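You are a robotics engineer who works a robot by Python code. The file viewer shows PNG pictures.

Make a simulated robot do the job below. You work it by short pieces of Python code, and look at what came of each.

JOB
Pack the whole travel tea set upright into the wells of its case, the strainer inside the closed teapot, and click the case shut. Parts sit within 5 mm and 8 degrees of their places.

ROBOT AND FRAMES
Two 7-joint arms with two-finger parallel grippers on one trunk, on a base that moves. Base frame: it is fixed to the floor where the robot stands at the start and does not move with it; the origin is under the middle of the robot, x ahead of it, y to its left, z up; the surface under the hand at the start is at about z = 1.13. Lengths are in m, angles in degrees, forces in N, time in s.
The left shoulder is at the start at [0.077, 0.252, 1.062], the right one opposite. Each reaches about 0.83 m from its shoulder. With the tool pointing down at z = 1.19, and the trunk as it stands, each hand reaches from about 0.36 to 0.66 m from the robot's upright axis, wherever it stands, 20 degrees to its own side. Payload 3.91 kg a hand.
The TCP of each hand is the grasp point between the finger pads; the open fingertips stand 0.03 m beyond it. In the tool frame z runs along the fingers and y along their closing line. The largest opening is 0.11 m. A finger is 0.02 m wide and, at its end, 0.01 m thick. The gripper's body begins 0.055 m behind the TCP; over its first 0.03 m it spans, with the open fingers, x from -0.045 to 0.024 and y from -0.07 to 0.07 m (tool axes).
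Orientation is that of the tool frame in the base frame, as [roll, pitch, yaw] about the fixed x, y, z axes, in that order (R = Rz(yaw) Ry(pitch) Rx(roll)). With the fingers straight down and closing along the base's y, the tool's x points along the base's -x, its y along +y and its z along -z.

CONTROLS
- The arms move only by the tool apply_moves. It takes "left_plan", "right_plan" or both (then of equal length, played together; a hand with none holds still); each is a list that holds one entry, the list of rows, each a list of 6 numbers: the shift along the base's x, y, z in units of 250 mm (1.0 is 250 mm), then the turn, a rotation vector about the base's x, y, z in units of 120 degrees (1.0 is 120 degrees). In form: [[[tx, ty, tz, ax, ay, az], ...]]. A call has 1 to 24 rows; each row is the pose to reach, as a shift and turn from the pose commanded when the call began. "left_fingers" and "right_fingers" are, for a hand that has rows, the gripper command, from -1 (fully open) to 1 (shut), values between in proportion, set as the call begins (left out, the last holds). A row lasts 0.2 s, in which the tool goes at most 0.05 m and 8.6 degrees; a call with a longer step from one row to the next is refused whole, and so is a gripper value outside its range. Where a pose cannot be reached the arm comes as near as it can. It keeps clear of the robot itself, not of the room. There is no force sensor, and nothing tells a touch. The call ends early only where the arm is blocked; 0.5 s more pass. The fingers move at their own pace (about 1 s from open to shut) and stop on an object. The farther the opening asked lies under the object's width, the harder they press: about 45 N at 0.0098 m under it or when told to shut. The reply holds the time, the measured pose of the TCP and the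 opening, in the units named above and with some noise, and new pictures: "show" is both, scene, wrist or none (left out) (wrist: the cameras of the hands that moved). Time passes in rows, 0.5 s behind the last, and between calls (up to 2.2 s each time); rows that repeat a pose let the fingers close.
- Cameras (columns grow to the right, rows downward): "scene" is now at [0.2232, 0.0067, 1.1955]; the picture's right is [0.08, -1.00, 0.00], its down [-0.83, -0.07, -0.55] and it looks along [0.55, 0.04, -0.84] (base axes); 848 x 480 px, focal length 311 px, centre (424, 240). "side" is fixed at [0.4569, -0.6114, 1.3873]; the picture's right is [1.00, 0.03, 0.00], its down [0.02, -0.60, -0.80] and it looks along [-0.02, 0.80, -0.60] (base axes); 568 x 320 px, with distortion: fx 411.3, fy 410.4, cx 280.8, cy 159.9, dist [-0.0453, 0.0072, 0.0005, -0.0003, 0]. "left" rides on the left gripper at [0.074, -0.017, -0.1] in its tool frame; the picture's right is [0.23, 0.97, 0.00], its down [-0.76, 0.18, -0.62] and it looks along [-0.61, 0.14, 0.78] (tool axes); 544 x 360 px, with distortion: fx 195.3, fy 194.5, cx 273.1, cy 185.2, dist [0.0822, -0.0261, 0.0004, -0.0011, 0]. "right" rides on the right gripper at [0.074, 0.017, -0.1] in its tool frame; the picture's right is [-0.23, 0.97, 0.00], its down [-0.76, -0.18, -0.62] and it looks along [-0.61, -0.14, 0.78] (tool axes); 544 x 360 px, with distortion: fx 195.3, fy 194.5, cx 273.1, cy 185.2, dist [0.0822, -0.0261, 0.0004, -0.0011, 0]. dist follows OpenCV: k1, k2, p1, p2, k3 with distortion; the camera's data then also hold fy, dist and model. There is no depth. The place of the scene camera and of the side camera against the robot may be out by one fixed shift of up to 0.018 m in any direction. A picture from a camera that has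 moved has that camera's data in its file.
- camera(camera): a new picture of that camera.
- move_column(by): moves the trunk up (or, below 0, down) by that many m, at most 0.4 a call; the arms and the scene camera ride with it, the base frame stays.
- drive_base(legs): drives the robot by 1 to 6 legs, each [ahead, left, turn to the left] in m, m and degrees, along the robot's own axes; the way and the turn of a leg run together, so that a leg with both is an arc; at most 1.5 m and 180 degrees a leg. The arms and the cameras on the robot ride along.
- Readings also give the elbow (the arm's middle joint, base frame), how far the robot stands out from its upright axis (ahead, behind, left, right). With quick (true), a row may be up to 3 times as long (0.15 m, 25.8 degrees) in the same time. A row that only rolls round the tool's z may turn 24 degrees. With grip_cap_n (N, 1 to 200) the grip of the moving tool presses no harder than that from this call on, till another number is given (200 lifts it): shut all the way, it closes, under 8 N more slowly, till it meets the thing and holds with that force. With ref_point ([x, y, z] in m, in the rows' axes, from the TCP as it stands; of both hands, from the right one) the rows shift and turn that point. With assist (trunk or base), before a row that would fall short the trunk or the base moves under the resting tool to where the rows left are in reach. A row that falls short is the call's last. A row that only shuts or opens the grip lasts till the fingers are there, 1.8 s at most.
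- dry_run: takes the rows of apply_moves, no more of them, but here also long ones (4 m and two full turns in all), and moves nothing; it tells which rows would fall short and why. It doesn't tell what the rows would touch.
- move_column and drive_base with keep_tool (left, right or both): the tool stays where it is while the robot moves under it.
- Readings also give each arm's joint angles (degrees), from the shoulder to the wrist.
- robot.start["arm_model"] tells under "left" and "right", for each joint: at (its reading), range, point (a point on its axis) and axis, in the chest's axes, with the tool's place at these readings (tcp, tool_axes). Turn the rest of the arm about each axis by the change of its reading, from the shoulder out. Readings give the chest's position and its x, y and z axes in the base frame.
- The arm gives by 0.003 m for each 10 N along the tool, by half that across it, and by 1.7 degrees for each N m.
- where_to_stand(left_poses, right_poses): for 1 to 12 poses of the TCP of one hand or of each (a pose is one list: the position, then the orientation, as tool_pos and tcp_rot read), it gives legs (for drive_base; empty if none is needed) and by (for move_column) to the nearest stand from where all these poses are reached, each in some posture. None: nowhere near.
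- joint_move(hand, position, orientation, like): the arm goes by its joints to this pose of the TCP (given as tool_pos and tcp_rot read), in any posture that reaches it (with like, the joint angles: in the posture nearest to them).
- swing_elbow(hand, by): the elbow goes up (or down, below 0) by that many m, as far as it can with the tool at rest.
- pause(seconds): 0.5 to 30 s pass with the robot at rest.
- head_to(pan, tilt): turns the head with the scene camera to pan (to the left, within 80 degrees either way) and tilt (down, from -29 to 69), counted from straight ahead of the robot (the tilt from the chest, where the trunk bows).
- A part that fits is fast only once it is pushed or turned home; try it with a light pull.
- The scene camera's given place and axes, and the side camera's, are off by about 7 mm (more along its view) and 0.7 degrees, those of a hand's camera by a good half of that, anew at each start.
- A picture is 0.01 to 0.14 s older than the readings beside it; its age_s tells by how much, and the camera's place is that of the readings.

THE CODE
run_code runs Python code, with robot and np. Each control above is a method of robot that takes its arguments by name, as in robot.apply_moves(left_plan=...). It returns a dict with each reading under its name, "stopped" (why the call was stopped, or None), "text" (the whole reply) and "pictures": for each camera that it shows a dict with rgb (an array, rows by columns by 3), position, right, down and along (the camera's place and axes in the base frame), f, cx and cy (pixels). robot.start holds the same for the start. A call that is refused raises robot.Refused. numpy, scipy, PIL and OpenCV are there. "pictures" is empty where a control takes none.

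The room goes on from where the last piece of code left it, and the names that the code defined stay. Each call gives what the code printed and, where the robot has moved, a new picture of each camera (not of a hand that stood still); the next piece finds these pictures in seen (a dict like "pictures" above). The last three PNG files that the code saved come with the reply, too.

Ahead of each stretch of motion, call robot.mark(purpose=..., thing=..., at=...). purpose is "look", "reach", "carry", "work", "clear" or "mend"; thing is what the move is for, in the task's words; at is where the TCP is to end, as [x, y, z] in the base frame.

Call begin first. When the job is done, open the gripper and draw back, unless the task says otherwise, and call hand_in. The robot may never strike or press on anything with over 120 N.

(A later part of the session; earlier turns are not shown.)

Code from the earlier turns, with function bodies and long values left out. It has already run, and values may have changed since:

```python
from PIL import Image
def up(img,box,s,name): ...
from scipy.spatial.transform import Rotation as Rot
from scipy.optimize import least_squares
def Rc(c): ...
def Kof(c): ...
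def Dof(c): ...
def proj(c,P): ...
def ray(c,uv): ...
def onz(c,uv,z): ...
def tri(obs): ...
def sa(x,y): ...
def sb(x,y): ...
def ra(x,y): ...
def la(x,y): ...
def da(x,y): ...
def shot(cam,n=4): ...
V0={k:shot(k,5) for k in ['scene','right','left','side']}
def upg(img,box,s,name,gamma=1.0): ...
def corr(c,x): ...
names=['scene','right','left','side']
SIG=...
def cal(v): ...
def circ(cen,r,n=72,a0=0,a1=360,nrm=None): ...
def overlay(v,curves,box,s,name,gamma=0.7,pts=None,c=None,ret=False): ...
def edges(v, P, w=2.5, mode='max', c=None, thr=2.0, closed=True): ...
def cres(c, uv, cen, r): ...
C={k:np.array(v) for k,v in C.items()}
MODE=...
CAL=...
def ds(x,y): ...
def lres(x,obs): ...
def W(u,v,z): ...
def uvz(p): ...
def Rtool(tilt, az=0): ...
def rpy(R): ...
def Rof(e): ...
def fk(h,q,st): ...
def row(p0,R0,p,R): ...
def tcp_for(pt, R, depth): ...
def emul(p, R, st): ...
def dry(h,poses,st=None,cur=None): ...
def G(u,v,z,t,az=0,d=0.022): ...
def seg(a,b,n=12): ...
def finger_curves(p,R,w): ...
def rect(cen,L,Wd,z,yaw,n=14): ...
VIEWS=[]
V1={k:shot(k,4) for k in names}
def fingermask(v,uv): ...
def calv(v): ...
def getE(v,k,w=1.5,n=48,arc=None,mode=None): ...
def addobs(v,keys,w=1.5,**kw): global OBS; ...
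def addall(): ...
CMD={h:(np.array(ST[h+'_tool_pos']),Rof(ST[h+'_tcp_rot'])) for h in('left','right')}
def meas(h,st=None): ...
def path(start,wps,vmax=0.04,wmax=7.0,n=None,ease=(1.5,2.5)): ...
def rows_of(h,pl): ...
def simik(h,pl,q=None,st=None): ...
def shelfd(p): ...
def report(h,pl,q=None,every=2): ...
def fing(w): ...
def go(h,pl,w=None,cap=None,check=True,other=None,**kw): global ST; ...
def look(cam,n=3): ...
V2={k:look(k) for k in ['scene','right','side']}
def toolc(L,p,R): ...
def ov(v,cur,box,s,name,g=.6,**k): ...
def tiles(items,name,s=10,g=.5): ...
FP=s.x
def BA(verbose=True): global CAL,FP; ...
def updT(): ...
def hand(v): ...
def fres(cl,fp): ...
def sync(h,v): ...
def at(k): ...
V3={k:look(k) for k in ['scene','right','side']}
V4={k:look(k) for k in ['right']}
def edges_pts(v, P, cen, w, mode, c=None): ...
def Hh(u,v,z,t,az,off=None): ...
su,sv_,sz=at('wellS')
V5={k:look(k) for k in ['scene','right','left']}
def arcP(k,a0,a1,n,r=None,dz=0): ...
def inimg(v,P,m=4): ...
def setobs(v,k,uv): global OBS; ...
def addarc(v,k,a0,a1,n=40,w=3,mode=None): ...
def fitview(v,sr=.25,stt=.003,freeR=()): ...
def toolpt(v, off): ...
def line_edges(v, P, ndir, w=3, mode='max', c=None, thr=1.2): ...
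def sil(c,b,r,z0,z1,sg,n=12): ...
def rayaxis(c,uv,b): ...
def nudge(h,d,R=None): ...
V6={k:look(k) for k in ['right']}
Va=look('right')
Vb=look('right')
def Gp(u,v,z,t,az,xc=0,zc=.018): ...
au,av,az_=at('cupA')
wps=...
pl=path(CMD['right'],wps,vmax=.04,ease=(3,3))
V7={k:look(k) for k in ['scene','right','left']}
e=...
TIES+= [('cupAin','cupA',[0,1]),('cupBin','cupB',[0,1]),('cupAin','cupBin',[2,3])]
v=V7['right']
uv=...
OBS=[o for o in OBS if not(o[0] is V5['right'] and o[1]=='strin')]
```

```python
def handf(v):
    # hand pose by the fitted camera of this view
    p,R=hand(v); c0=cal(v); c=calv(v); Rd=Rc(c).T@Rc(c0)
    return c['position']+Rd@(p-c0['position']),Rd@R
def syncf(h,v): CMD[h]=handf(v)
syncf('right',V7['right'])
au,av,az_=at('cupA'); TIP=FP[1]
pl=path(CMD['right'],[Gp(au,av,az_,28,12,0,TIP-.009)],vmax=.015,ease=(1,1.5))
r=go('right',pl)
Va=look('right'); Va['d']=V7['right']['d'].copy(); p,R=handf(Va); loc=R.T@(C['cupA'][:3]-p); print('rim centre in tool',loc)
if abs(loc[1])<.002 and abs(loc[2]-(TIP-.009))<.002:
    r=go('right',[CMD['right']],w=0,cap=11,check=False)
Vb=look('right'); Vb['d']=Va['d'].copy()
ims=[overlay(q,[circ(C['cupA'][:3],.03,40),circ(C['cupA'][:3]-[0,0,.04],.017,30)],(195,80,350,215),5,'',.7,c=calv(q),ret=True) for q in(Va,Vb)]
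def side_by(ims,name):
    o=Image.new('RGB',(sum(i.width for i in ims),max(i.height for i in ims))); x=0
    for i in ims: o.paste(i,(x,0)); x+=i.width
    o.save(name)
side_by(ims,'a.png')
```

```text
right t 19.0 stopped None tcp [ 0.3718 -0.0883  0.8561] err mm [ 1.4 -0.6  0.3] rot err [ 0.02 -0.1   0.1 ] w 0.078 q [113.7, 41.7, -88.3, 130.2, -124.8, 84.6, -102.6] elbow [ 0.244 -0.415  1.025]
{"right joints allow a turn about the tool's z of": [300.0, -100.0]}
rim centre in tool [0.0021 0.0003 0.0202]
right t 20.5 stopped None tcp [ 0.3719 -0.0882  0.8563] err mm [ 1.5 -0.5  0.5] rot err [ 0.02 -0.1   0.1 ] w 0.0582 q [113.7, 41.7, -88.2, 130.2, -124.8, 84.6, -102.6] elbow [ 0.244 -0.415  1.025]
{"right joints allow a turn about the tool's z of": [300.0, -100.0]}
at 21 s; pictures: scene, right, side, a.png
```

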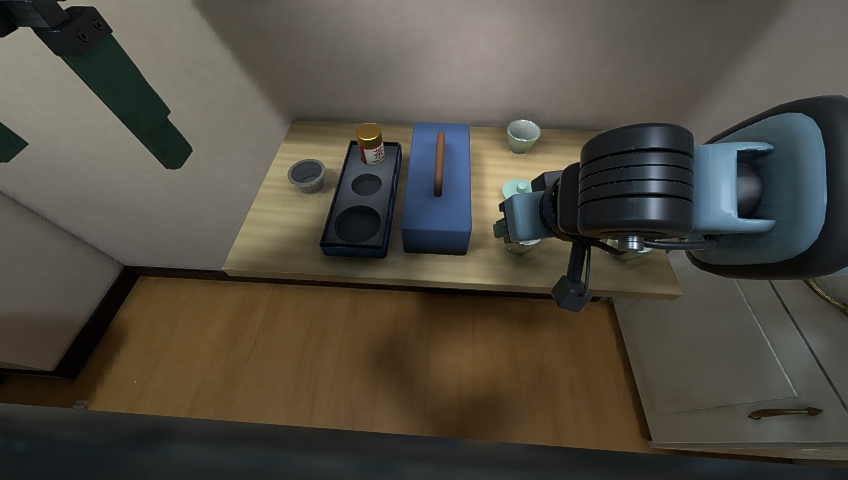

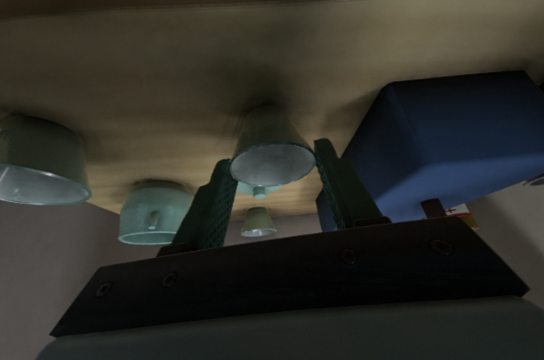

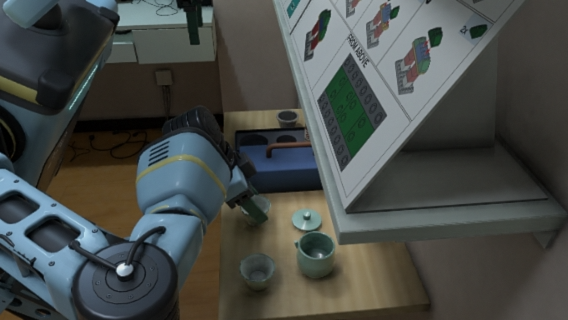

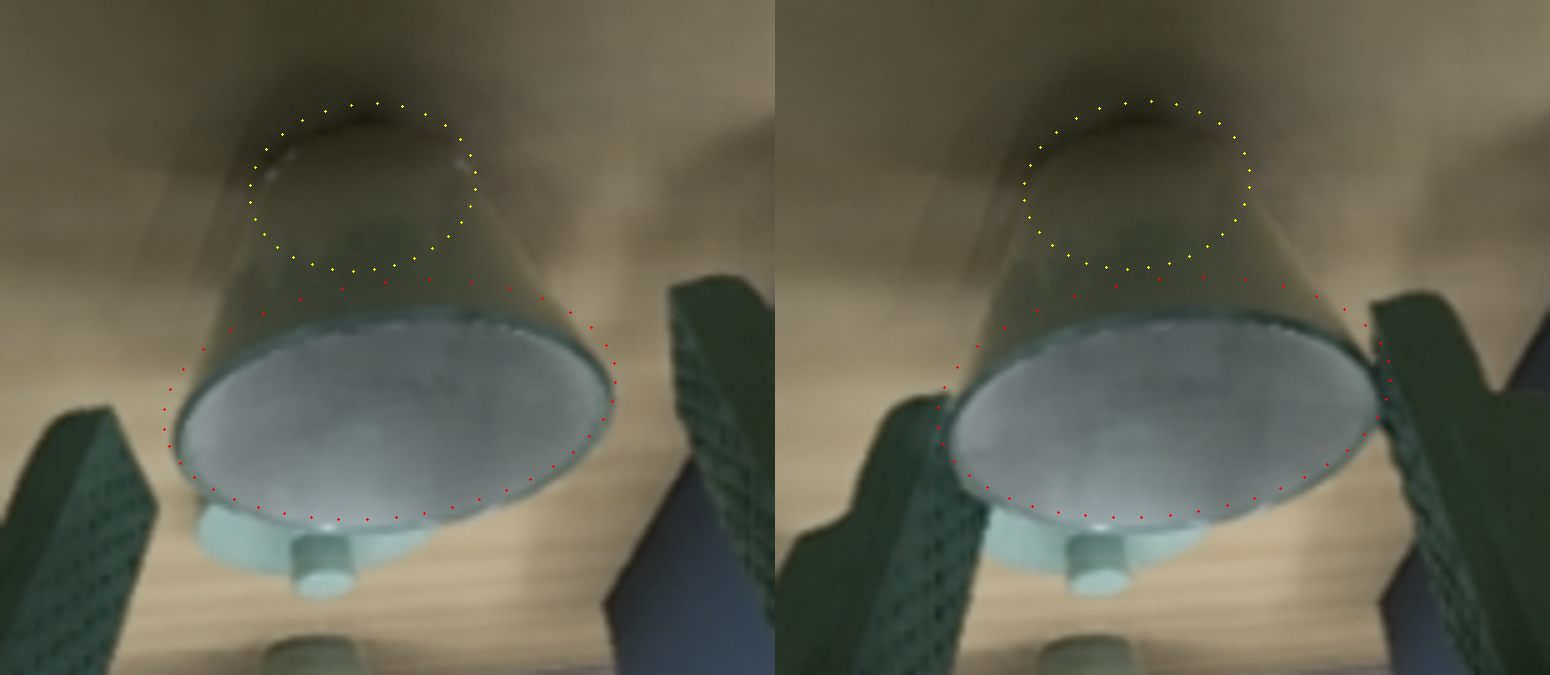

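```python
V8a,V8b=Va,Vb
for vv in (V8a,V8b):
    p,R=meas('right',vv['st']); print('read-hand',(uvz(p-hand(vv)[0])*1000).round(1),'hand-cmd',(uvz(hand(vv)[0]-CMD['right'][0])*1000).round(1),np.degrees(Rot.from_matrix(hand(vv)[1]@CMD['right'][1].T).as_rotvec()).round(2), vv['age_s'])
print('seen',seen['right']['position'],V8b['position'],V8a['position'])
v=V8a; v['d']=np.r_[0,0,0,Rc(v)@W(-.002,0,-.001)]
addarc(v,'cupAin',0,355,60,3); addarc(v,'cupBin',20,160,30,4); addarc(v,'potin',150,360,24,3)
fitview(v,.15,.002)
addarc(v,'cupAin',0,355,60,1.5); addarc(v,'cupBin',20,160,30,2); addarc(v,'potin',150,360,24,2)
fitview(v,.15,.002); p,R=handf(v); print('rim centre in tool',R.T@(C['cupA'][:3]-p), 'hand-cmd',(uvz(p-CMD['right'][0])*1000).round(1))
for vv in (V2['right'],V3['right'],V5['right'],V6['right'],V7['right']):
    d=vv['d'].copy(); fitview(vv,.15,.002); vv['d']=d
ov(v,[circ(C[k][:3],C[k][3],60) for k in('cupAin','cupBin','potlid','potin','cupC')],(0,90,330,250),4.6,'a.png',.7,pts=np.concatenate([o[2] for o in OBS if o[0] is v]))
```

```text
read-hand [ 0.3 -0.3 -0.8] hand-cmd [ 1.1 -0.2  1.1] [ 0.06 -0.03  0.12] 0.028
read-hand [ 0.3 -0.3 -0.9] hand-cmd [ 1.2 -0.2  1.4] [ 0.07 -0.05  0.12] 0.041
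seen [ 0.2701 -0.0622  0.9129] [ 0.2701 -0.0622  0.9129] [ 0.27   -0.0623  0.9127]
rot [-0.17 -0.02 -0.14] shift uvz mm [-1.2  0.1 -2.7] dr [] [('cupAin', 56, 0.39), ('cupBin', 28, 0.36), ('potin', 7, 0.2)]
rot [-0.19 -0.   -0.12] shift uvz mm [-1.3  0.  -2.7] dr [] [('cupAin', 52, 0.29), ('cupBin', 27, 0.27), ('potin', 7, 0.1)]
rim centre in tool [-0.0005  0.0003  0.0184] hand-cmd [ 0.  -0.3 -1.2]
rot [ 0.06  0.05 -0.06] shift uvz mm [-0.3 -0.4 -0.4] dr [] [('potin', 48, 0.12), ('potlid', 48, 0.15), ('cupC', 35, 0.34)]
rot [ 0.  0. -0.] shift uvz mm [-0.1  0.3  0.1] dr [] [('potin', 23, 0.08)]
rot [-0.02  0.03 -0.  ] shift uvz mm [ 0.2  0.2 -0.3] dr [] [('wellS', 40, 0.12), ('wellM', 34, 0.16), ('strin', 34, 0.09)]
rot [-0.04  0.01  0.03] shift uvz mm [ 0.5 -0.1  0.1] dr [] [('wellS', 40, 0.15), ('wellM', 50, 0.2), ('strin', 42, 0.1)]
rot [0.01 0.09 0.09] shift uvz mm [ 0.4 -0.   0.7] dr [] [('cupAin', 58, 0.16), ('cupA', 27, 0.39), ('cupBin', 30, 0.36), ('potlid', 14, 0.13), ('potin', 13, 0.22)]
at 21 s; pictures: a.png
```

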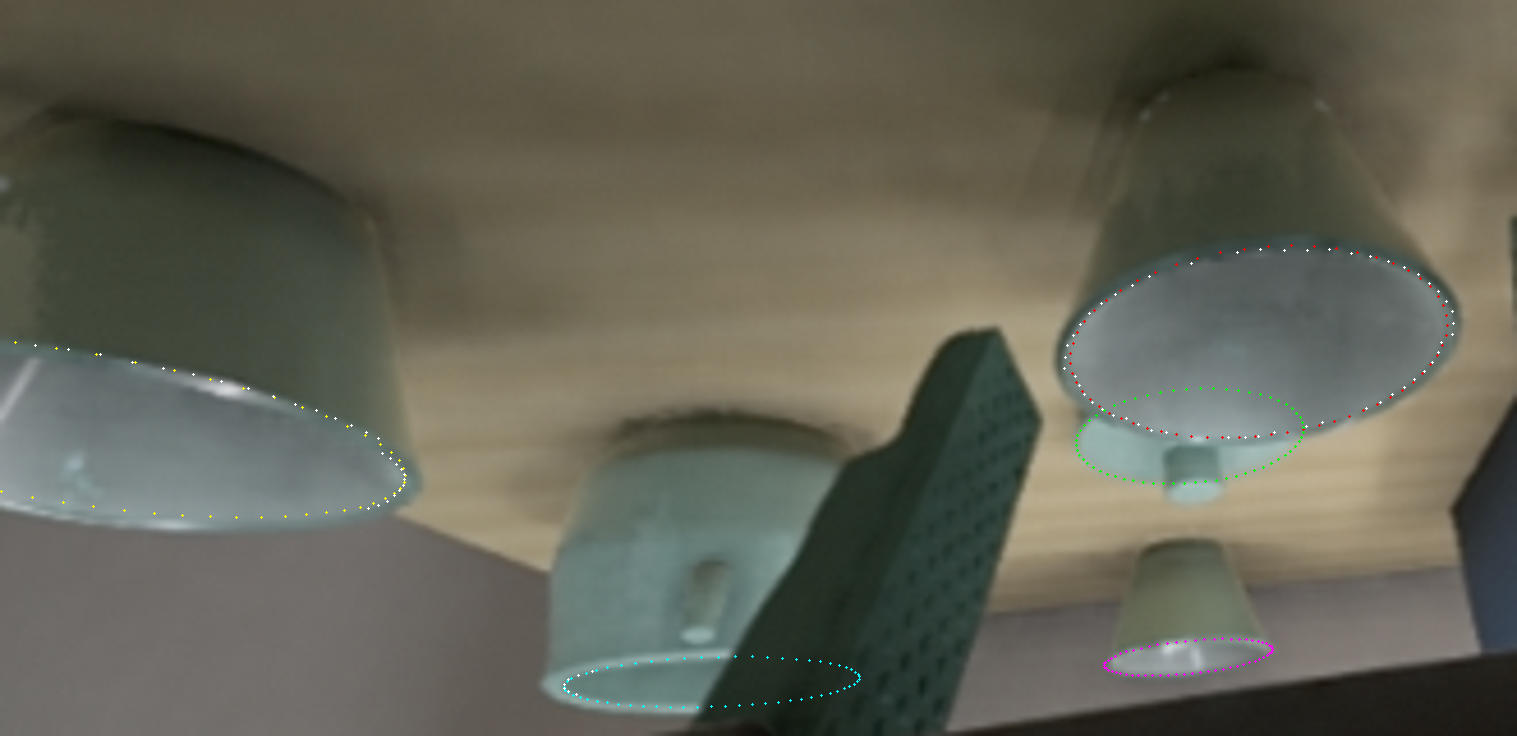

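```python
def BA(verbose=True):
    global CAL,FP
    ks=sorted({o[1] for o in OBS}); vs=[v for v in VIEWS if any(o[0] is v for o in OBS)]
    ki={k:24+4*j for j,k in enumerate(ks)}; o0=24+4*len(ks); vi={id(v):o0+6*j for j,v in enumerate(vs)}
    x0=np.r_[np.concatenate([CAL[n] for n in names]),np.concatenate([C[k] for k in ks]),np.concatenate([v.get('d',np.zeros(6)) for v in vs]),FP]
    SV={'side':[1e-4]*3+[5e-5]*3,'scene':[np.radians(.06)]*3+[.0006]*3,'left':[np.radians(.12)]*3+[.001]*3,'right':[np.radians(.12)]*3+[.001]*3}
    def lin(x):
        N=len(x); H=np.zeros((N,N)); g=np.zeros(N)
        def prior(idx,sig,mu=None):
            for j,(i,s_) in enumerate(zip(idx,sig)): H[i,i]+=1/s_**2; g[i]+=(x[i]-(mu[j] if mu else 0))/s_**2
        for i,n in enumerate(names): prior(range(6*i,6*i+6),SIG[n])
        prior(range(N-3,N),[.001,.003,.0005],[.01,.027,0])
        for v in vs: prior(range(vi[id(v)],vi[id(v)]+6),SV[v['name']])
        for k in ks:
            for j in range(4): H[ki[k]+j,ki[k]+j]+=1/.02**2
        for a,b,dims in TIES:
            if a in ki and b in ki:
                for d in dims:
                    i,j=ki[a]+d,ki[b]+d; w=1/.0003**2; e=x[i]-x[j]
                    H[i,i]+=w;H[j,j]+=w;H[i,j]-=w;H[j,i]-=w;g[i]+=w*e;g[j]-=w*e
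        idx=np.r_[6:18,N-3:N]; f=lambda y: fres({'right':y[:6],'left':y[6:12]},y[12:])/0.6
        r=f(x[idx]); J=np.stack([(f(x[idx]+1e-5*e)-r)/1e-5 for e in np.eye(15)],1); H[np.ix_(idx,idx)]+=J.T@J; g[idx]+=J.T@r
        for v,k,uv in OBS:
            ci=6*names.index(v['name']); di=vi[id(v)]
            cb=corr(v,x[ci:ci+6]); d=x[di:di+6]; cc=x[ki[k]:ki[k]+4]
            f=lambda d,cc: cres(corr(cb,d),uv,cc[:3],cc[3])
            r=f(d,cc); Jd=np.stack([(f(d+1e-5*e,cc)-r)/1e-5 for e in np.eye(6)],1); Jc=np.stack([(f(d,cc+1e-5*e)-r)/1e-5 for e in np.eye(4)],1)
            J=np.c_[Jd,Jd,Jc]; idx=np.r_[ci:ci+6,di:di+6,ki[k]:ki[k]+4]
            w=1/(1+(r/.4)**2)/0.8**2
            H[np.ix_(idx,idx)]+=J.T@(J*w[:,None]); g[idx]+=J.T@(w*r)
        return H,g
    x=x0.copy()
    for it in range(6):
        H,g=lin(x); x=x-np.linalg.solve(H,g)
    sd_=np.sqrt(np.diag(np.linalg.inv(H)))
    CAL={n:x[6*i:6*i+6] for i,n in enumerate(names)}; FP=x[-3:]
    for k in ks: C[k]=x[ki[k]:ki[k]+4]
    for v in vs: v['d']=x[vi[id(v)]:vi[id(v)]+6]
    if verbose:
        for i,n in enumerate(names): print(n,np.degrees(CAL[n][:3]).round(2),(CAL[n][3:]*1000).round(1),'sd',(sd_[6*i+3:6*i+6]*1000).round(1))
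        print('finger',FP,sd_[-3:])
        for k in ks: print(k,uvz(C[k][:3]),round(C[k][3],4),'sd',(sd_[ki[k]:ki[k]+3]*1000).round(1),[round(float(np.median(np.abs(cres(calv(v),uv,C[k][:3],C[k][3])))),2) for v,kk,uv in OBS if kk==k][-6:])
        print('view d', [(v['name'][:2],(uvz(calv(v)['position']-cal(v)['position'])*1000).round(1).tolist()) for v in vs])
BA(False); BA()
p,R=handf(V8a); rim=R.T@(C['cupA'][:3]-p); print('rim in tool',rim)
print('table z', tri([(calv(V0['scene']),(111.5,372)),(calv(V0['left']),la(1348,120)),(calv(V1['scene']),(223.5,269.5)),(calv(V1['left']),(303.5,117))]))
```

```text
scene [-0.11  0.03  0.96] [11.2  6.3 -3.1] sd [0.9 1.  1.2]
right [ 0.53 -0.2   0.04] [ 1.3 -4.7  6.9] sd [0.3 0.8 0.9]
left [ 0.27  0.13 -0.55] [ 0.4  0.4 -0.6] sd [0.4 0.9 1. ]
side [ 0.13 -0.33 -0.11] [0.5 2.9 2.6] sd [2.5 1.9 1.9]
finger [ 0.0095  0.0276 -0.    ] [0.0002 0.0013 0.0003]
caddytop [ 0.589  -0.2478  0.8691] 0.0192 sd [1.  0.7 1.1] [0.2, 0.18, 0.48, 0.18, 0.2]
cupA [ 0.3792 -0.0857  0.8395] 0.0297 sd [0.8 0.5 1.1] [0.1, 0.08, 0.13, 0.14, 0.06, 0.29]
cupAin [ 0.3793 -0.0857  0.839 ] 0.0274 sd [0.8 0.5 1.1] [0.12, 0.29]
cupB [ 0.3764 -0.2336  0.8396] 0.0297 sd [0.9 0.6 1.1] [0.08, 0.12, 0.08, 0.1, 0.08, 0.13]
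cupBin [ 0.3762 -0.2337  0.8389] 0.0274 sd [0.9 0.6 1.1] [0.29, 0.25]
cupC [ 0.5934 -0.1096  0.8395] 0.0301 sd [1.  0.5 1.1] [0.1, 0.19, 0.12, 0.36, 0.18, 0.15]
potin [ 0.4775 -0.2089  0.8556] 0.0276 sd [0.8 0.5 1. ] [0.18, 0.11, 0.14, 0.05, 0.14, 0.1]
potlid [ 0.4782 -0.0995  0.8057] 0.0296 sd [0.8 0.5 1.1] [0.15, 0.08, 0.19, 0.19, 0.14, 0.21]
strainer [0.4778 0.2523 0.8316] 0.0305 sd [0.8 0.6 1.1] [0.1, 0.1, 0.13, 0.15, 0.11, 0.14]
strin [0.4779 0.2523 0.8317] 0.0247 sd [0.8 0.6 1.1] [0.14, 0.25, 0.09, 0.1, 0.06, 0.1]
wellL [0.3856 0.1522 0.8226] 0.0346 sd [0.8 0.5 1.1] [0.1, 0.09, 0.11, 0.15, 0.06, 0.06]
wellM [0.4645 0.1522 0.8226] 0.0245 sd [0.8 0.5 1.1] [0.12, 0.06, 0.06, 0.16, 0.19, 0.1]
wellS [0.5294 0.1522 0.8225] 0.021 sd [0.8 0.5 1.1] [0.14, 0.08, 0.13, 0.08, 0.11, 0.15]
view d [('sc', [0.6, -0.3, -0.3]), ('ri', [-0.3, 0.1, 0.1]), ('le', [-0.4, -0.3, -0.2]), ('si', [0.0, 0.0, -0.0]), ('sc', [-0.3, 0.1, 0.2]), ('ri', [-0.0, 0.2, 0.1]), ('le', [-0.4, -0.4, 0.1]), ('ri', [-0.3, -0.0, -0.4]), ('sc', [-0.3, 0.0, 0.1]), ('ri', [-0.2, 0.6, 0.3]), ('ri', [0.8, 0.1, -0.1]), ('ri', [1.0, -0.2, 0.3]), ('ri', [0.8, 0.2, 1.2]), ('sc', [-0.1, 0.0, 0.0]), ('ri', [-0.8, 0.1, -1.3])]
rim in tool [-0.0002  0.0002  0.0184]
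table z (array([0.2639, 0.3751, 0.8003]), [array([0., 1.]), array([-0.6, -0.4]), array([-0.1, -0.2]), array([0.3, 0.9])])
at 21 s; pictures: none, as the robot has not moved
```

```python
syncf('right',V8a); OFF=rim.copy(); OFF[1]=0
mu,mv,mz=at('wellM'); CUPH=.0395; FLOOR=mz-.016
wps=[Hh(.378,-.085,.872,28,12),Hh(.376,-.058,.922,28,12),Hh(.378,.02,.945,28,12),Hh(.40,.11,.93,28,12),Hh(.447,.148,.896,28,12),Hh(mu,mv,FLOOR+CUPH+.025,28,12)]
pl=path(CMD['right'],wps,vmax=.038,ease=(3,3)); report('right',pl)
robot.mark(purpose='carry',thing='first tea cup',at=[float(x) for x in Hh(mu,mv,FLOOR+CUPH,28,12)[0]])
r=go('right',pl)
V9={k:look(k) for k in ['scene','right']}
v=V9['right']; b=toolpt(v,OFF)
ov(v,[circ(b,.03,40),circ(b-[0,0,CUPH],.017,30)]+[circ(C[k][:3],C[k][3],72) for k in('wellS','wellM','wellL','strin')],(130,0,544,220),3.6,'a.png',.55)
```

```text
0 tcp [ 0.371 -0.088  0.862] wr [ 0.283 -0.106  1.03 ] el [ 0.25 -0.41  1.02] shelf wr 0.185 fore 0.185 cam [ 0.257 -0.095  0.915] [ 114.   41.  -88.  130. -124.   85. -103.] 
2 tcp [ 0.368 -0.081  0.91 ] wr [ 0.281 -0.099  1.078] el [ 0.25 -0.41  1.05] shelf wr 0.170 fore 0.170 cam [ 0.255 -0.088  0.964] [ 119.   40.  -84.  130. -116.   89. -102.] 
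4 tcp [ 0.367 -0.025  0.954] wr [ 0.28  -0.043  1.122] el [ 0.29 -0.35  1.08] shelf wr 0.167 fore 0.165 cam [ 0.254 -0.032  1.007] [ 124.   29.  -81.  125. -110.   94.  -98.] 
6 tcp [0.374 0.048 0.959] wr [0.287 0.029 1.127] el [ 0.31 -0.28  1.09] shelf wr 0.160 fore 0.143 cam [0.261 0.041 1.013] [ 126.   16.  -82.  114. -111.   95.  -96.] 
8 tcp [0.396 0.116 0.943] wr [0.309 0.097 1.111] el [ 0.31 -0.21  1.08] shelf wr 0.138 fore 0.138 cam [0.282 0.109 0.996] [ 125.    4.  -84.  100. -114.   92.  -98.] 
10 tcp [0.442 0.148 0.908] wr [0.355 0.129 1.075] el [ 0.31 -0.18  1.06] shelf wr 0.100 fore 0.100 cam [0.329 0.141 0.961] [ 122.   -2.  -87.   86. -118.   86. -104.] 
12 tcp [0.456 0.15  0.887] wr [0.369 0.132 1.055] el [ 0.31 -0.17  1.05] shelf wr 0.099 fore 0.099 cam [0.343 0.144 0.941] [ 120.   -2.  -89.   82. -119.   83. -106.] 
right t 23.5 stopped None tcp [0.4554 0.151  0.8874] err mm [-0.5  0.6  0.2] rot err [-0.07 -0.12  0.05] w 0.0581 q [120.6, -2.1, -89.1, 82.7, -118.7, 82.7, -105.7] elbow [ 0.312 -0.175  1.053]
{"right joints allow a turn about the tool's z of": [300.0, -70.0]}
at 24 s; pictures: scene, right, side, a.png
```

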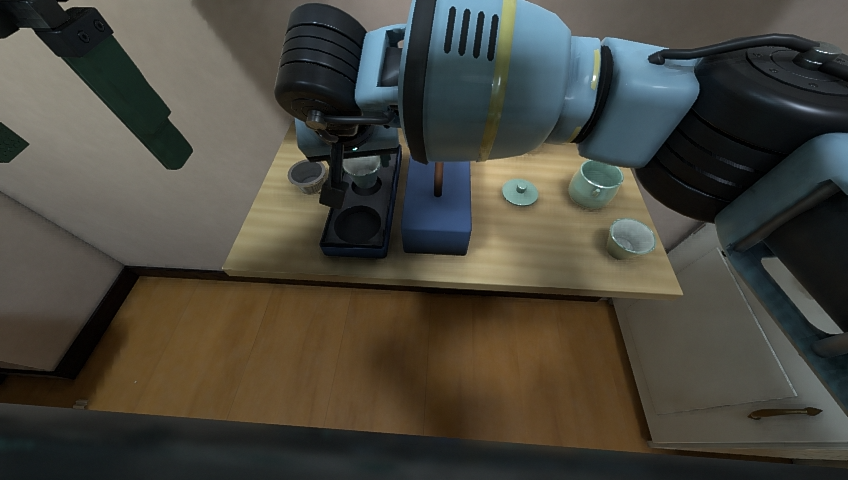

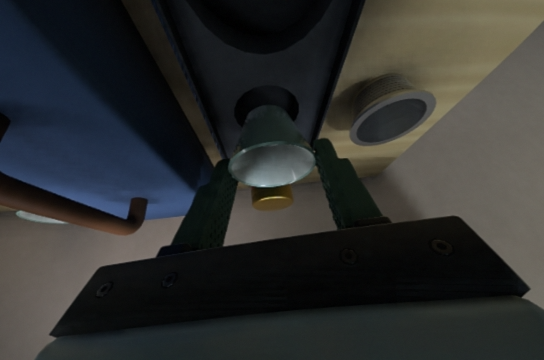

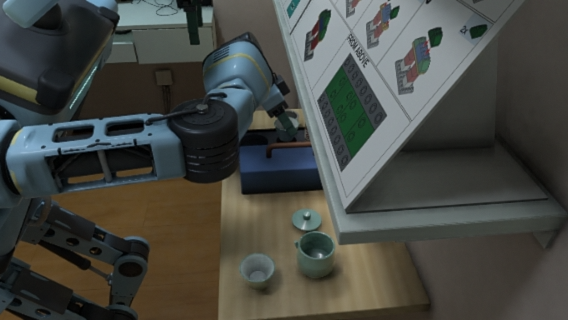

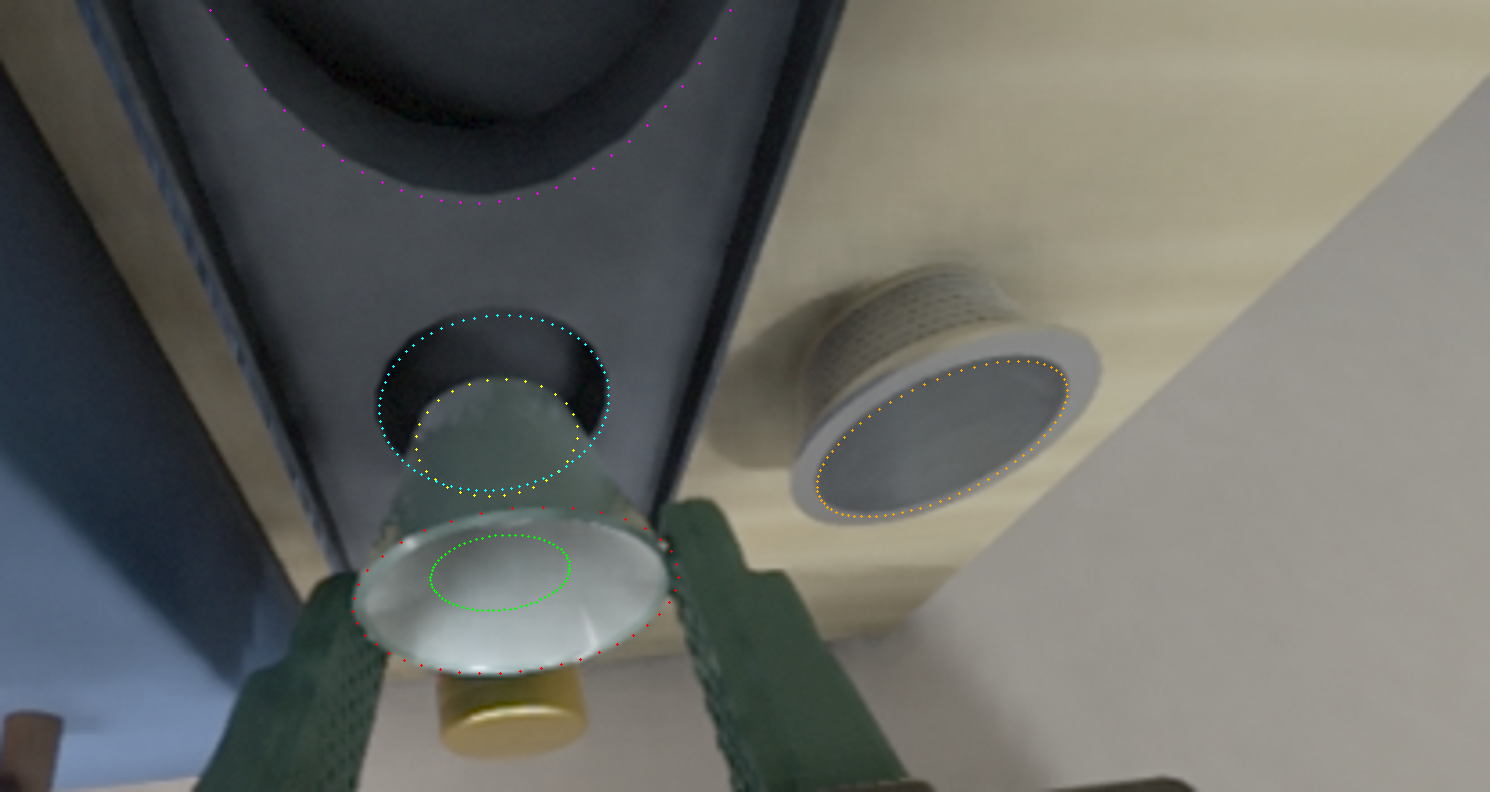

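```python
v=V9['right']; v['d']=np.r_[0,0,0,Rc(v)@W(.001,0,.0003)]
addarc(v,'wellM',75,285,40,3); addarc(v,'wellL',-80,80,50,3); addarc(v,'strin',0,355,60,2.5)
fitview(v,.15,.002); b=uvz(toolpt(v,OFF)); d=np.r_[at('wellM')[:2],FLOOR+CUPH]-b; print('to go',d)
assert abs(d[0])<.004 and abs(d[1])<.004
pl=path(CMD['right'],[nudge('right',(d[0],d[1],-.009)),nudge('right',(d[0],d[1],d[2]+.0003))],vmax=.01,ease=(1,2))
r=go('right',pl)
Va=look('right'); v=Va; v['d']=V9['right']['d'].copy()
addarc(v,'wellM',130,230,20,3); addarc(v,'wellL',-80,80,50,4); addarc(v,'strin',0,355,60,3)
fitview(v,.15,.002); b=toolpt(v,OFF); print('left',np.r_[at('wellM')[:2],FLOOR+CUPH]-uvz(b))
ov(v,[circ(b,.03,40)]+[circ(C[k][:3],C[k][3],72) for k in('wellM','wellL','strin')],(170,0,460,220),4.5,'a.png',.55)
```

```text
rot [-0.14  0.01 -0.03] shift uvz mm [0.9 0.5 0.1] dr [] [('wellM', 40, 0.28), ('wellL', 41, 0.19), ('strin', 51, 0.13)]
to go [-0.0001 -0.0001 -0.0249]
right t 24.8 stopped None tcp [0.4565 0.1495 0.8626] err mm [ 0.7 -0.8  0. ] rot err [ 0.02 -0.1   0.1 ] w 0.0581 q [118.6, -2.0, -90.9, 82.5, -120.7, 80.8, -104.8] elbow [ 0.308 -0.172  1.039]
{"right joints allow a turn about the tool's z of": [300.0, -70.0]}
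rot [-0.11 -0.06  0.07] shift uvz mm [ 0.1 -0.2 -0. ] dr [] [('wellM', 15, 0.5), ('wellL', 50, 0.17), ('strin', 48, 0.14)]
left [-0.0002  0.0004 -0.0004]
at 25 s; pictures: scene, right, side, a.png
```

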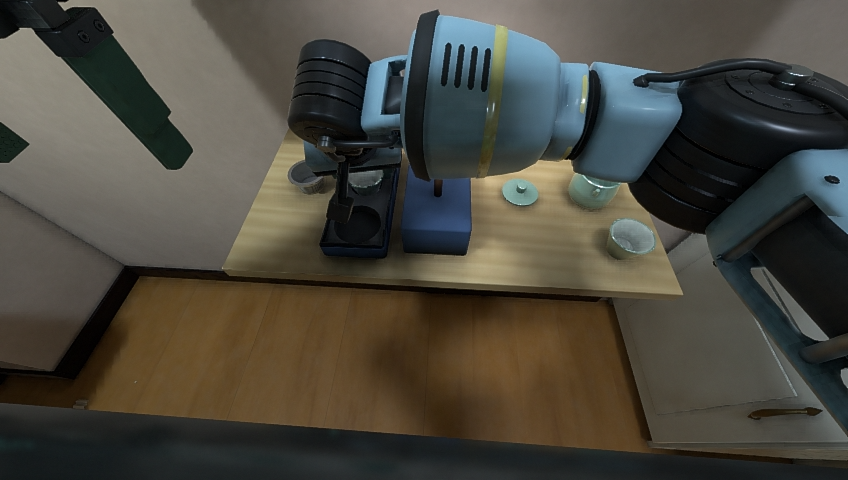

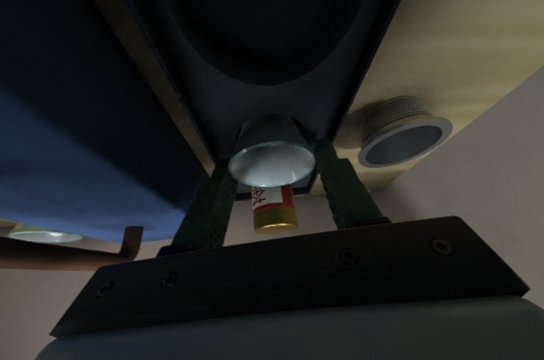

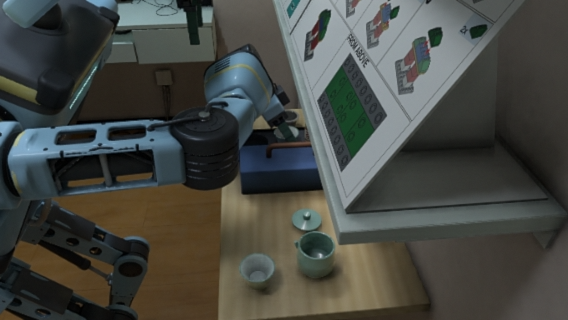

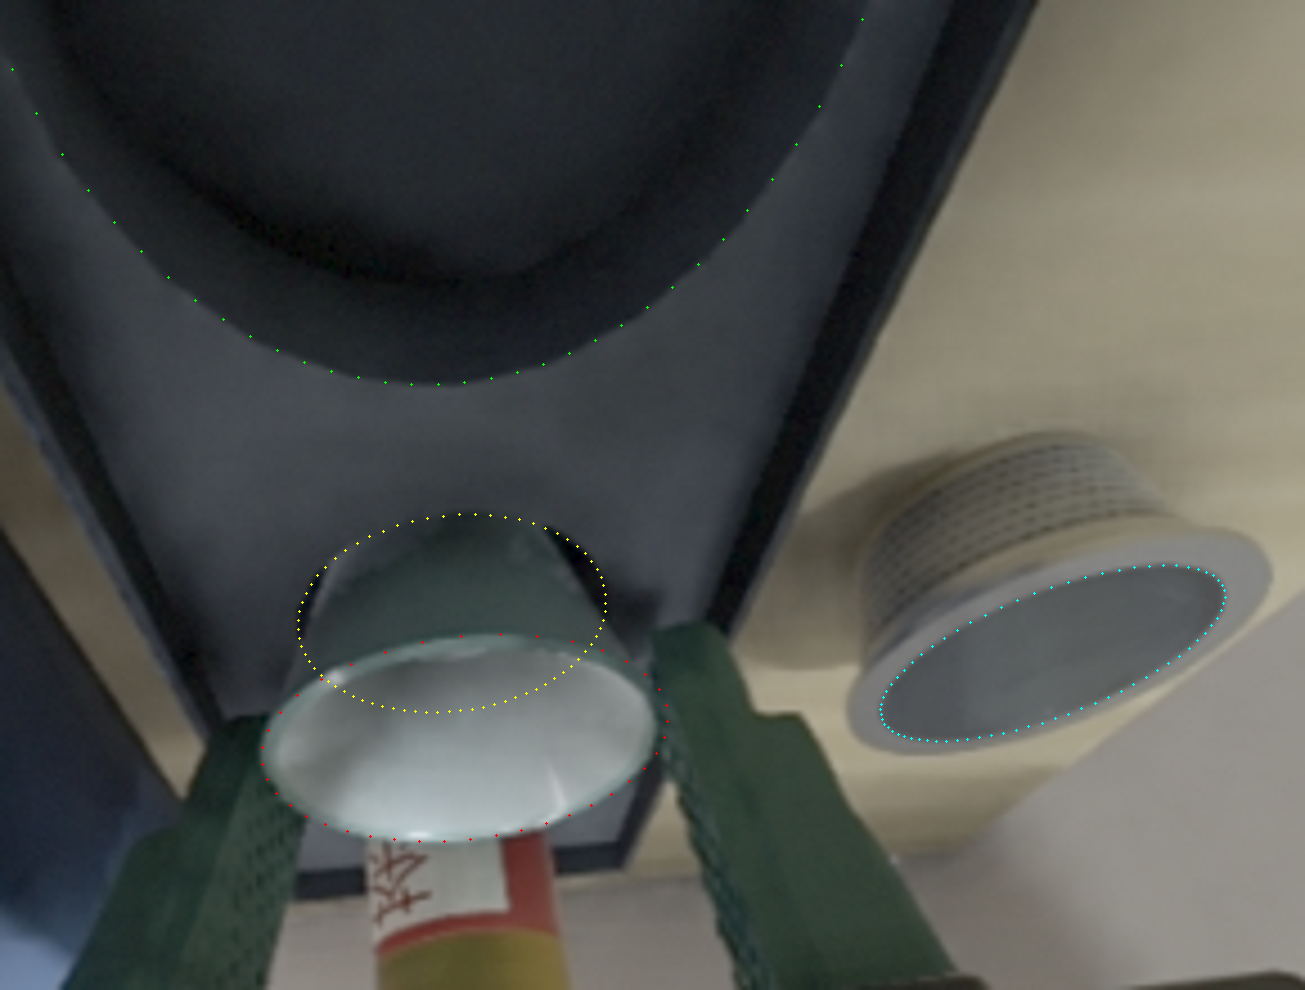

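```python
V10a=Va
robot.mark(purpose='clear',thing='first tea cup',at=[float(x) for x in CMD['right'][0]])
r=go('right',[CMD['right']],w=.074,check=False)
v=V10b=look('right'); v['d']=V10a['d'].copy()
addarc(v,'wellL',-80,80,50,3); addarc(v,'strin',0,355,60,2); fitview(v,.15,.002)
def fitcirc(v,k,mode,arcs,w=2.5,free=(0,1,2),n=30):
    for it in range(2):
        uv=np.concatenate([edges_pts(v,inimg(v,arcP(k,a0,a1,n)),C[k][:3],w if it==0 else 1.5,mode) for a0,a1 in arcs]); uv=uv[fingermask(v,uv)]
        c=calv(v); c0=C[k].copy()
        def f(x):
            cc=c0.copy(); cc[list(free)]+=x; return cres(c,uv,cc[:3],cc[3])
        s=least_squares(f,np.zeros(len(free)),loss='soft_l1',f_scale=.4,x_scale=.001); C[k]=c0.copy(); C[k][list(free)]+=s.x
    print(k,at(k),C[k][3].round(4),len(uv),np.median(abs(s.fun)).round(2)); return uv
C['s1']=np.r_[W(mu,mv,FLOOR+CUPH-.0005),C['cupAin'][3]]
e=fitcirc(v,'s1','down',[(0,355)],n=60)
ov(v,[circ(C['s1'][:3],C['s1'][3],40)]+[circ(C[k][:3],C[k][3],72) for k in('wellM',)],(190,90,370,240),5,'a.png',.6)
```

```text
right t 25.7 stopped None tcp [0.4565 0.1496 0.8626] err mm [ 0.7 -0.7  0. ] rot err [ 0.02 -0.1   0.1 ] w 0.0742 q [118.6, -2.0, -90.9, 82.5, -120.7, 80.8, -104.9] elbow [ 0.308 -0.172  1.039]
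{"right joints allow a turn about the tool's z of": [300.0, -70.0]}
rot [-0.08 -0.04  0.15] shift uvz mm [ 0.1 -0.3 -0. ] dr [] [('wellL', 50, 0.17), ('strin', 36, 0.08)]
s1 [0.4604 0.1513 0.8486] 0.0274 51 0.21
at 26 s; pictures: scene, right, side, a.png
```

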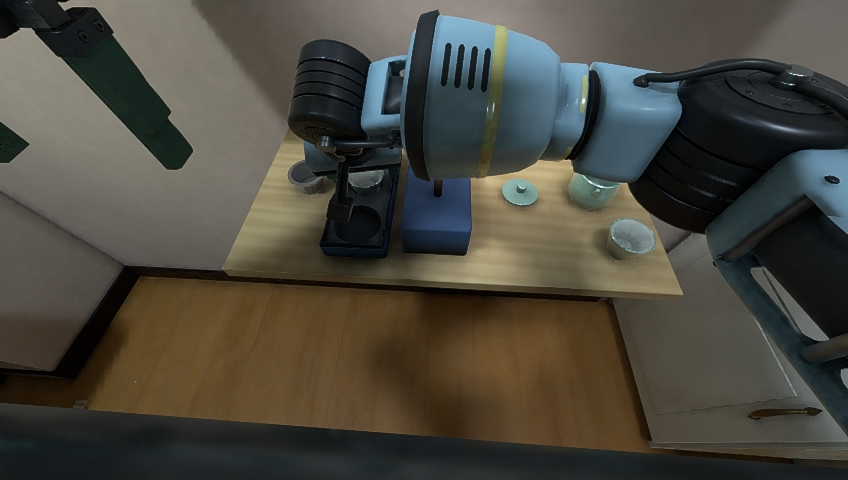

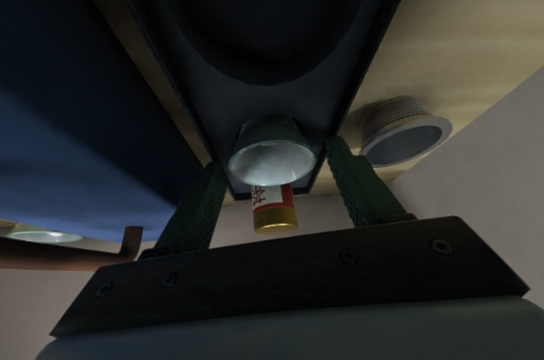

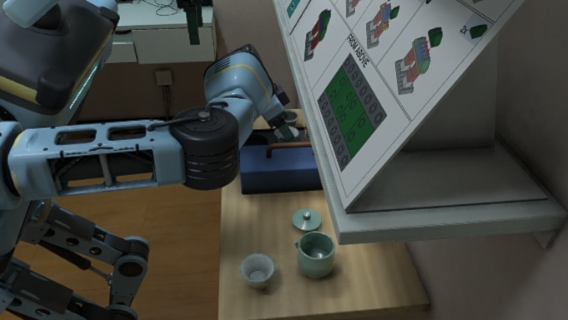

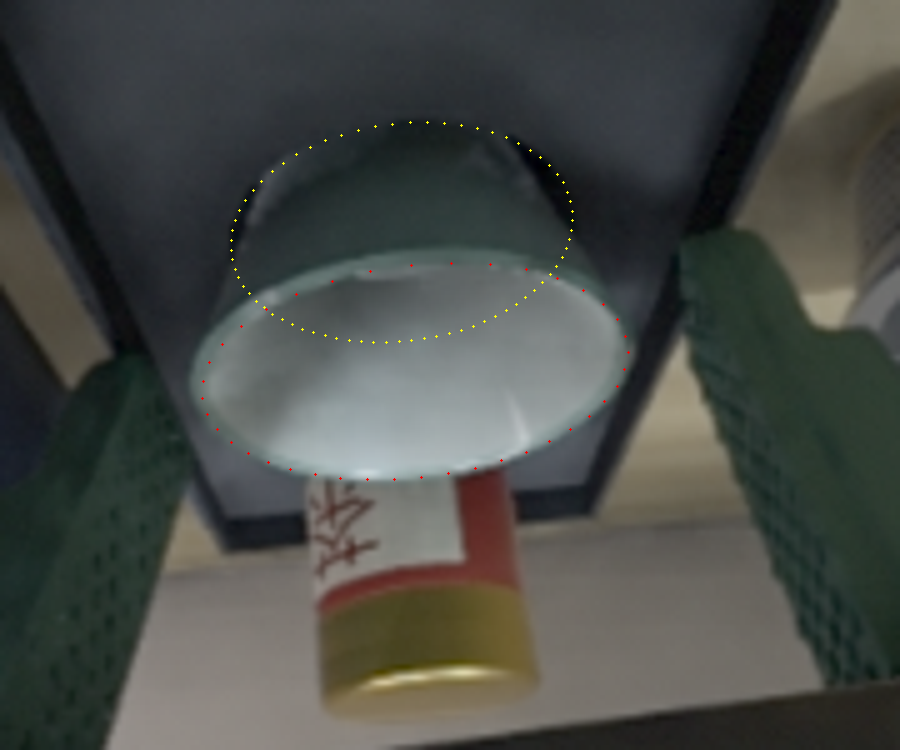

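```python
syncf('right',V10b); TIP=FP[1]
bu,bv,bz=at('cupB')
wps=[Gp(.452,.15,.875,28,12),Gp(.415,.11,.92,28,12),Gp(.382,.02,.932,28,12),Gp(.368,-.12,.915,28,12),Gp(.362,-.215,.89,28,12),Gp(bu-.012,bv-.002,bz+.026,28,12)]
pl=path(CMD['right'],wps,vmax=.042,ease=(3,3)); report('right',pl,every=3)
robot.mark(purpose='reach',thing='second tea cup',at=[float(x) for x in Gp(bu,bv,bz,28,12)[0]])
r=go('right',pl,w=.078)
V11={k:look(k) for k in ['scene','right','left']}
v=V11['right']
ov(v,[circ(C[k][:3],C[k][3],60) for k in('cupBin','potlid','potin','cupC')],(180,60,460,240),4.5,'a.png',.7)
C['s1']=np.r_[W(mu,mv,FLOOR+CUPH),.0297]
ov(V11['scene'],[circ(C[k][:3],C[k][3],40) for k in('s1','wellL','strin')]+[circ(W(su,sv_,FLOOR+.07),.02,30)],(280,110,420,265),6,'b.png',.7)
```

```text
0 tcp [0.454 0.15  0.869] wr [0.366 0.131 1.036] el [ 0.31 -0.17  1.04] shelf wr 0.114 fore 0.114 cam [0.34  0.143 0.922] [ 119.   -2.  -91.   83. -120.   81. -105.] 
3 tcp [0.409 0.112 0.934] wr [0.322 0.094 1.102] el [ 0.31 -0.21  1.08] shelf wr 0.126 fore 0.126 cam [0.296 0.106 0.988] [ 125.    5.  -85.   99. -115.   90.  -99.] 
6 tcp [0.372 0.002 0.948] wr [ 0.285 -0.016  1.115] el [ 0.3  -0.32  1.08] shelf wr 0.162 fore 0.156 cam [ 0.258 -0.005  1.001] [ 125.   24.  -83.  121. -112.   93.  -97.] 
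9 tcp [ 0.36  -0.115  0.932] wr [ 0.273 -0.133  1.1  ] el [ 0.23 -0.44  1.07] shelf wr 0.175 fore 0.175 cam [ 0.247 -0.121  0.986] [ 122.   47.  -82.  134. -111.   88. -106.] 
12 tcp [ 0.354 -0.222  0.902] wr [ 0.267 -0.24   1.07 ] el [ 0.13 -0.51  1.05] shelf wr 0.186 fore 0.186 cam [ 0.241 -0.228  0.956] [ 117.   69.  -83.  138. -113.   78. -121.] 
14 tcp [ 0.356 -0.237  0.882] wr [ 0.269 -0.256  1.049] el [ 0.11 -0.52  1.05] shelf wr 0.190 fore 0.190 cam [ 0.243 -0.244  0.935] [ 115.   72.  -84.  137. -116.   74. -124.] 
right t 29.2 stopped None tcp [ 0.3567 -0.2379  0.8827] err mm [ 0.5 -0.6  1.2] rot err [-0.39  0.12  0.11] w 0.0782 q [113.2, 71.7, -82.2, 136.8, -115.4, 75.2, -124.6] elbow [ 0.115 -0.523  1.046]
{"right joints allow a turn about the tool's z of": [300.0, -50.0]}
at 29 s; pictures: scene, right, side, a.png, b.png
```

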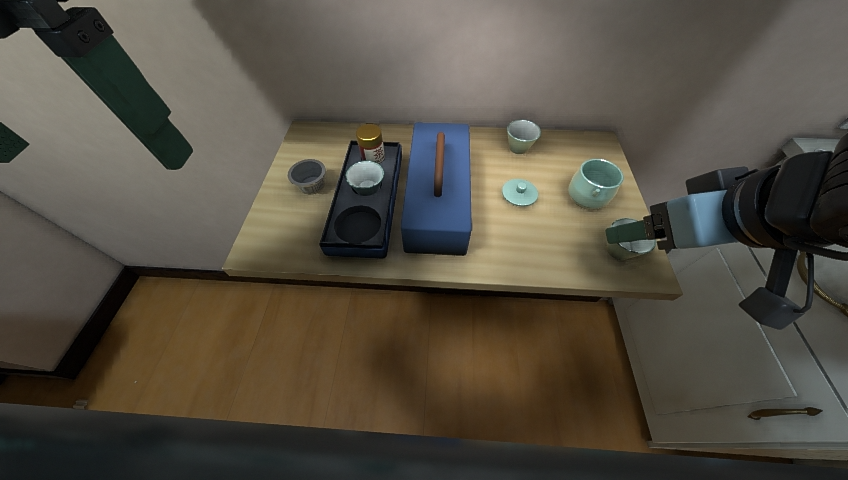

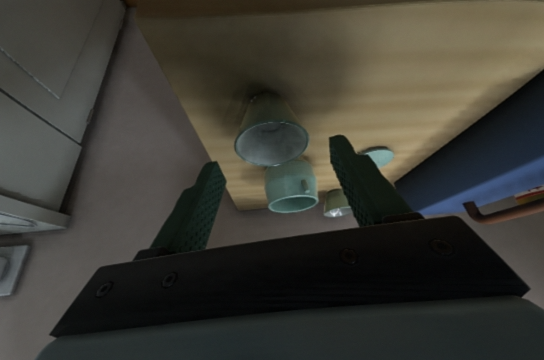

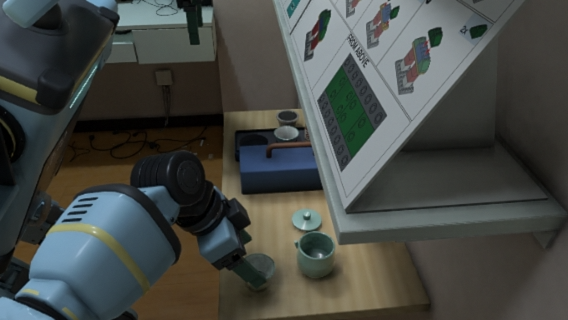

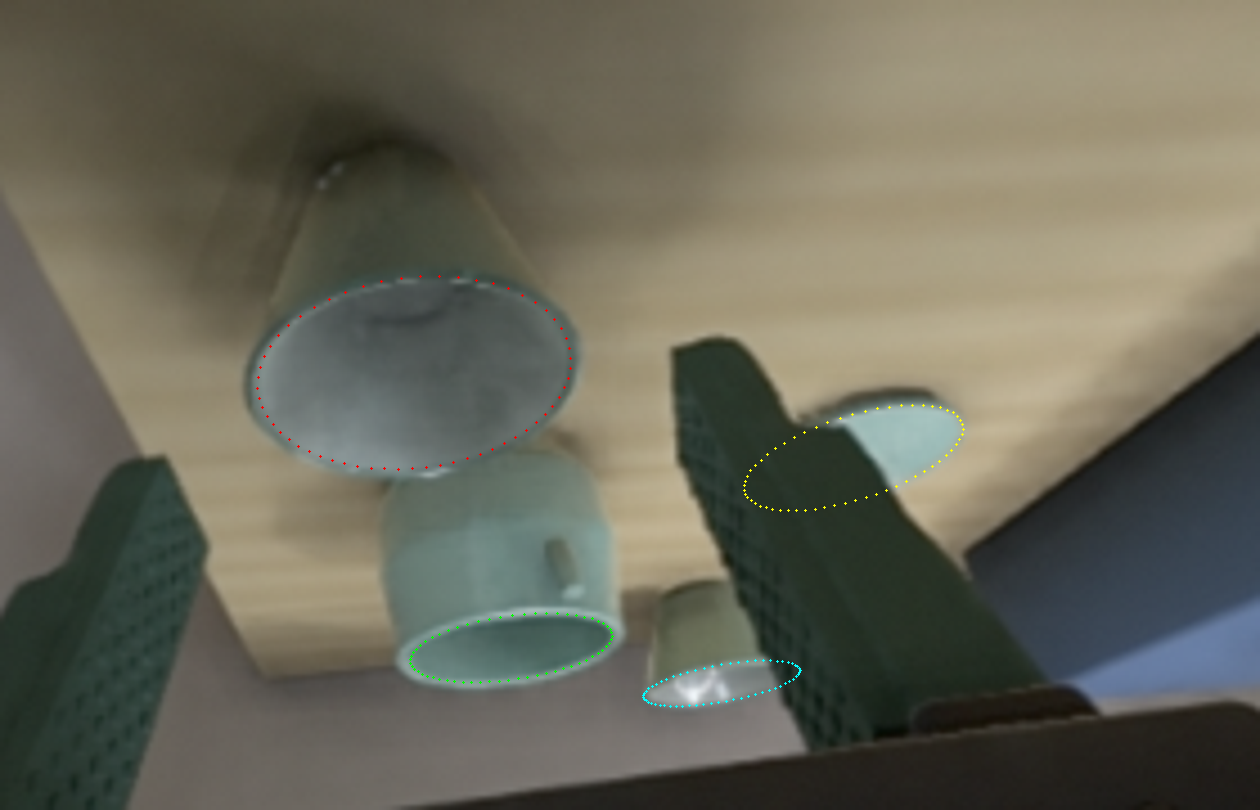

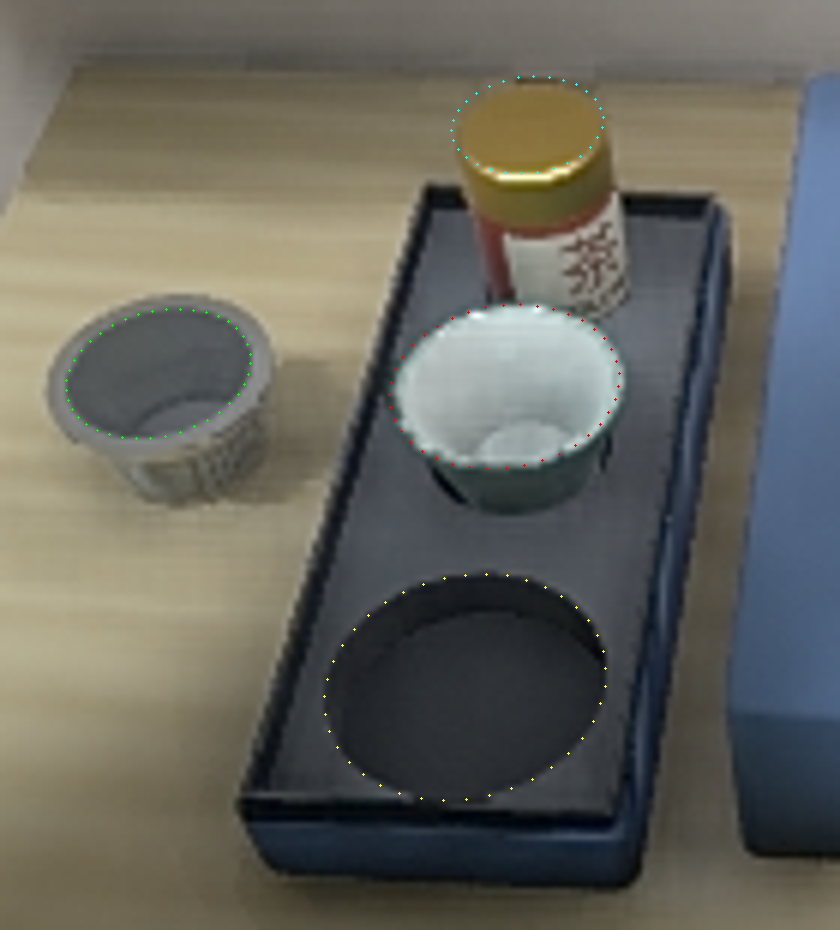

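```python
v=V11['right']
addarc(v,'cupBin',0,355,60,2); addarc(v,'potin',0,355,40,2); fitview(v,.15,.002)
syncf('right',v); bu,bv,bz=at('cupB')
pl=path(CMD['right'],[Gp(bu,bv,bz,28,12,.002,TIP-.0058)],vmax=.015,ease=(1,1.5))
r=go('right',pl)
v=V12a=look('right'); v['d']=V11['right']['d'].copy()
addarc(v,'cupBin',0,355,60,4); addarc(v,'potin',0,355,40,2.5); fitview(v,.15,.002)
addarc(v,'cupBin',0,355,60,1.5); addarc(v,'potin',0,355,40,1.5); fitview(v,.15,.002)
p,R=handf(v); loc=R.T@(C['cupB'][:3]-p); print('rim centre in tool',loc,'tip margin',TIP-loc[2])
if abs(loc[1])<.002 and .0045<TIP-loc[2]<.008:
    r=go('right',[CMD['right']],w=0,cap=11,check=False)
V12b=look('right'); V12b['d']=V12a['d'].copy()
side_by([overlay(q,[circ(C['cupB'][:3],.0297,40),circ(C['cupB'][:3]-[0,0,CUPH],.017,30)],(195,80,350,215),5,'',.7,c=calv(q),ret=True) for q in(V12a,V12b)],'a.png')
```

```text
rot [-0.23 -0.07  0.07] shift uvz mm [ 0.1  0.7 -0.9] dr [] [('cupBin', 57, 0.25), ('potin', 40, 0.36)]
right t 30.1 stopped None tcp [ 0.369  -0.2358  0.8606] err mm [ 0.9 -0.4  0.8] rot err [ 0.24  0.15 -0.36] w 0.0782 q [113.0, 69.9, -86.4, 133.7, -118.6, 71.8, -123.7] elbow [ 0.124 -0.516  1.039]
{"right joints allow a turn about the tool's z of": [300.0, -50.0]}
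rot [-0.06  0.03  0.09] shift uvz mm [ 0.7 -0.6 -0.6] dr [] [('cupBin', 60, 0.36), ('potin', 15, 0.18)]
rot [-0.06 -0.01  0.05] shift uvz mm [ 0.6 -0.6 -0.4] dr [] [('cupBin', 52, 0.31), ('potin', 16, 0.08)]
rim centre in tool [ 0.0024 -0.0001  0.0206] tip margin 0.006989042210371076
right t 32.1 stopped None tcp [ 0.3695 -0.2361  0.8602] err mm [ 1.4 -0.7  0.4] rot err [ 0.13  0.23 -0.01] w 0.0576 q [112.9, 70.1, -86.3, 133.7, -118.4, 71.6, -124.4] elbow [ 0.122 -0.516  1.041]
{"right joints allow a turn about the tool's z of": [300.0, -50.0]}
at 32 s; pictures: scene, right, side, a.png
```

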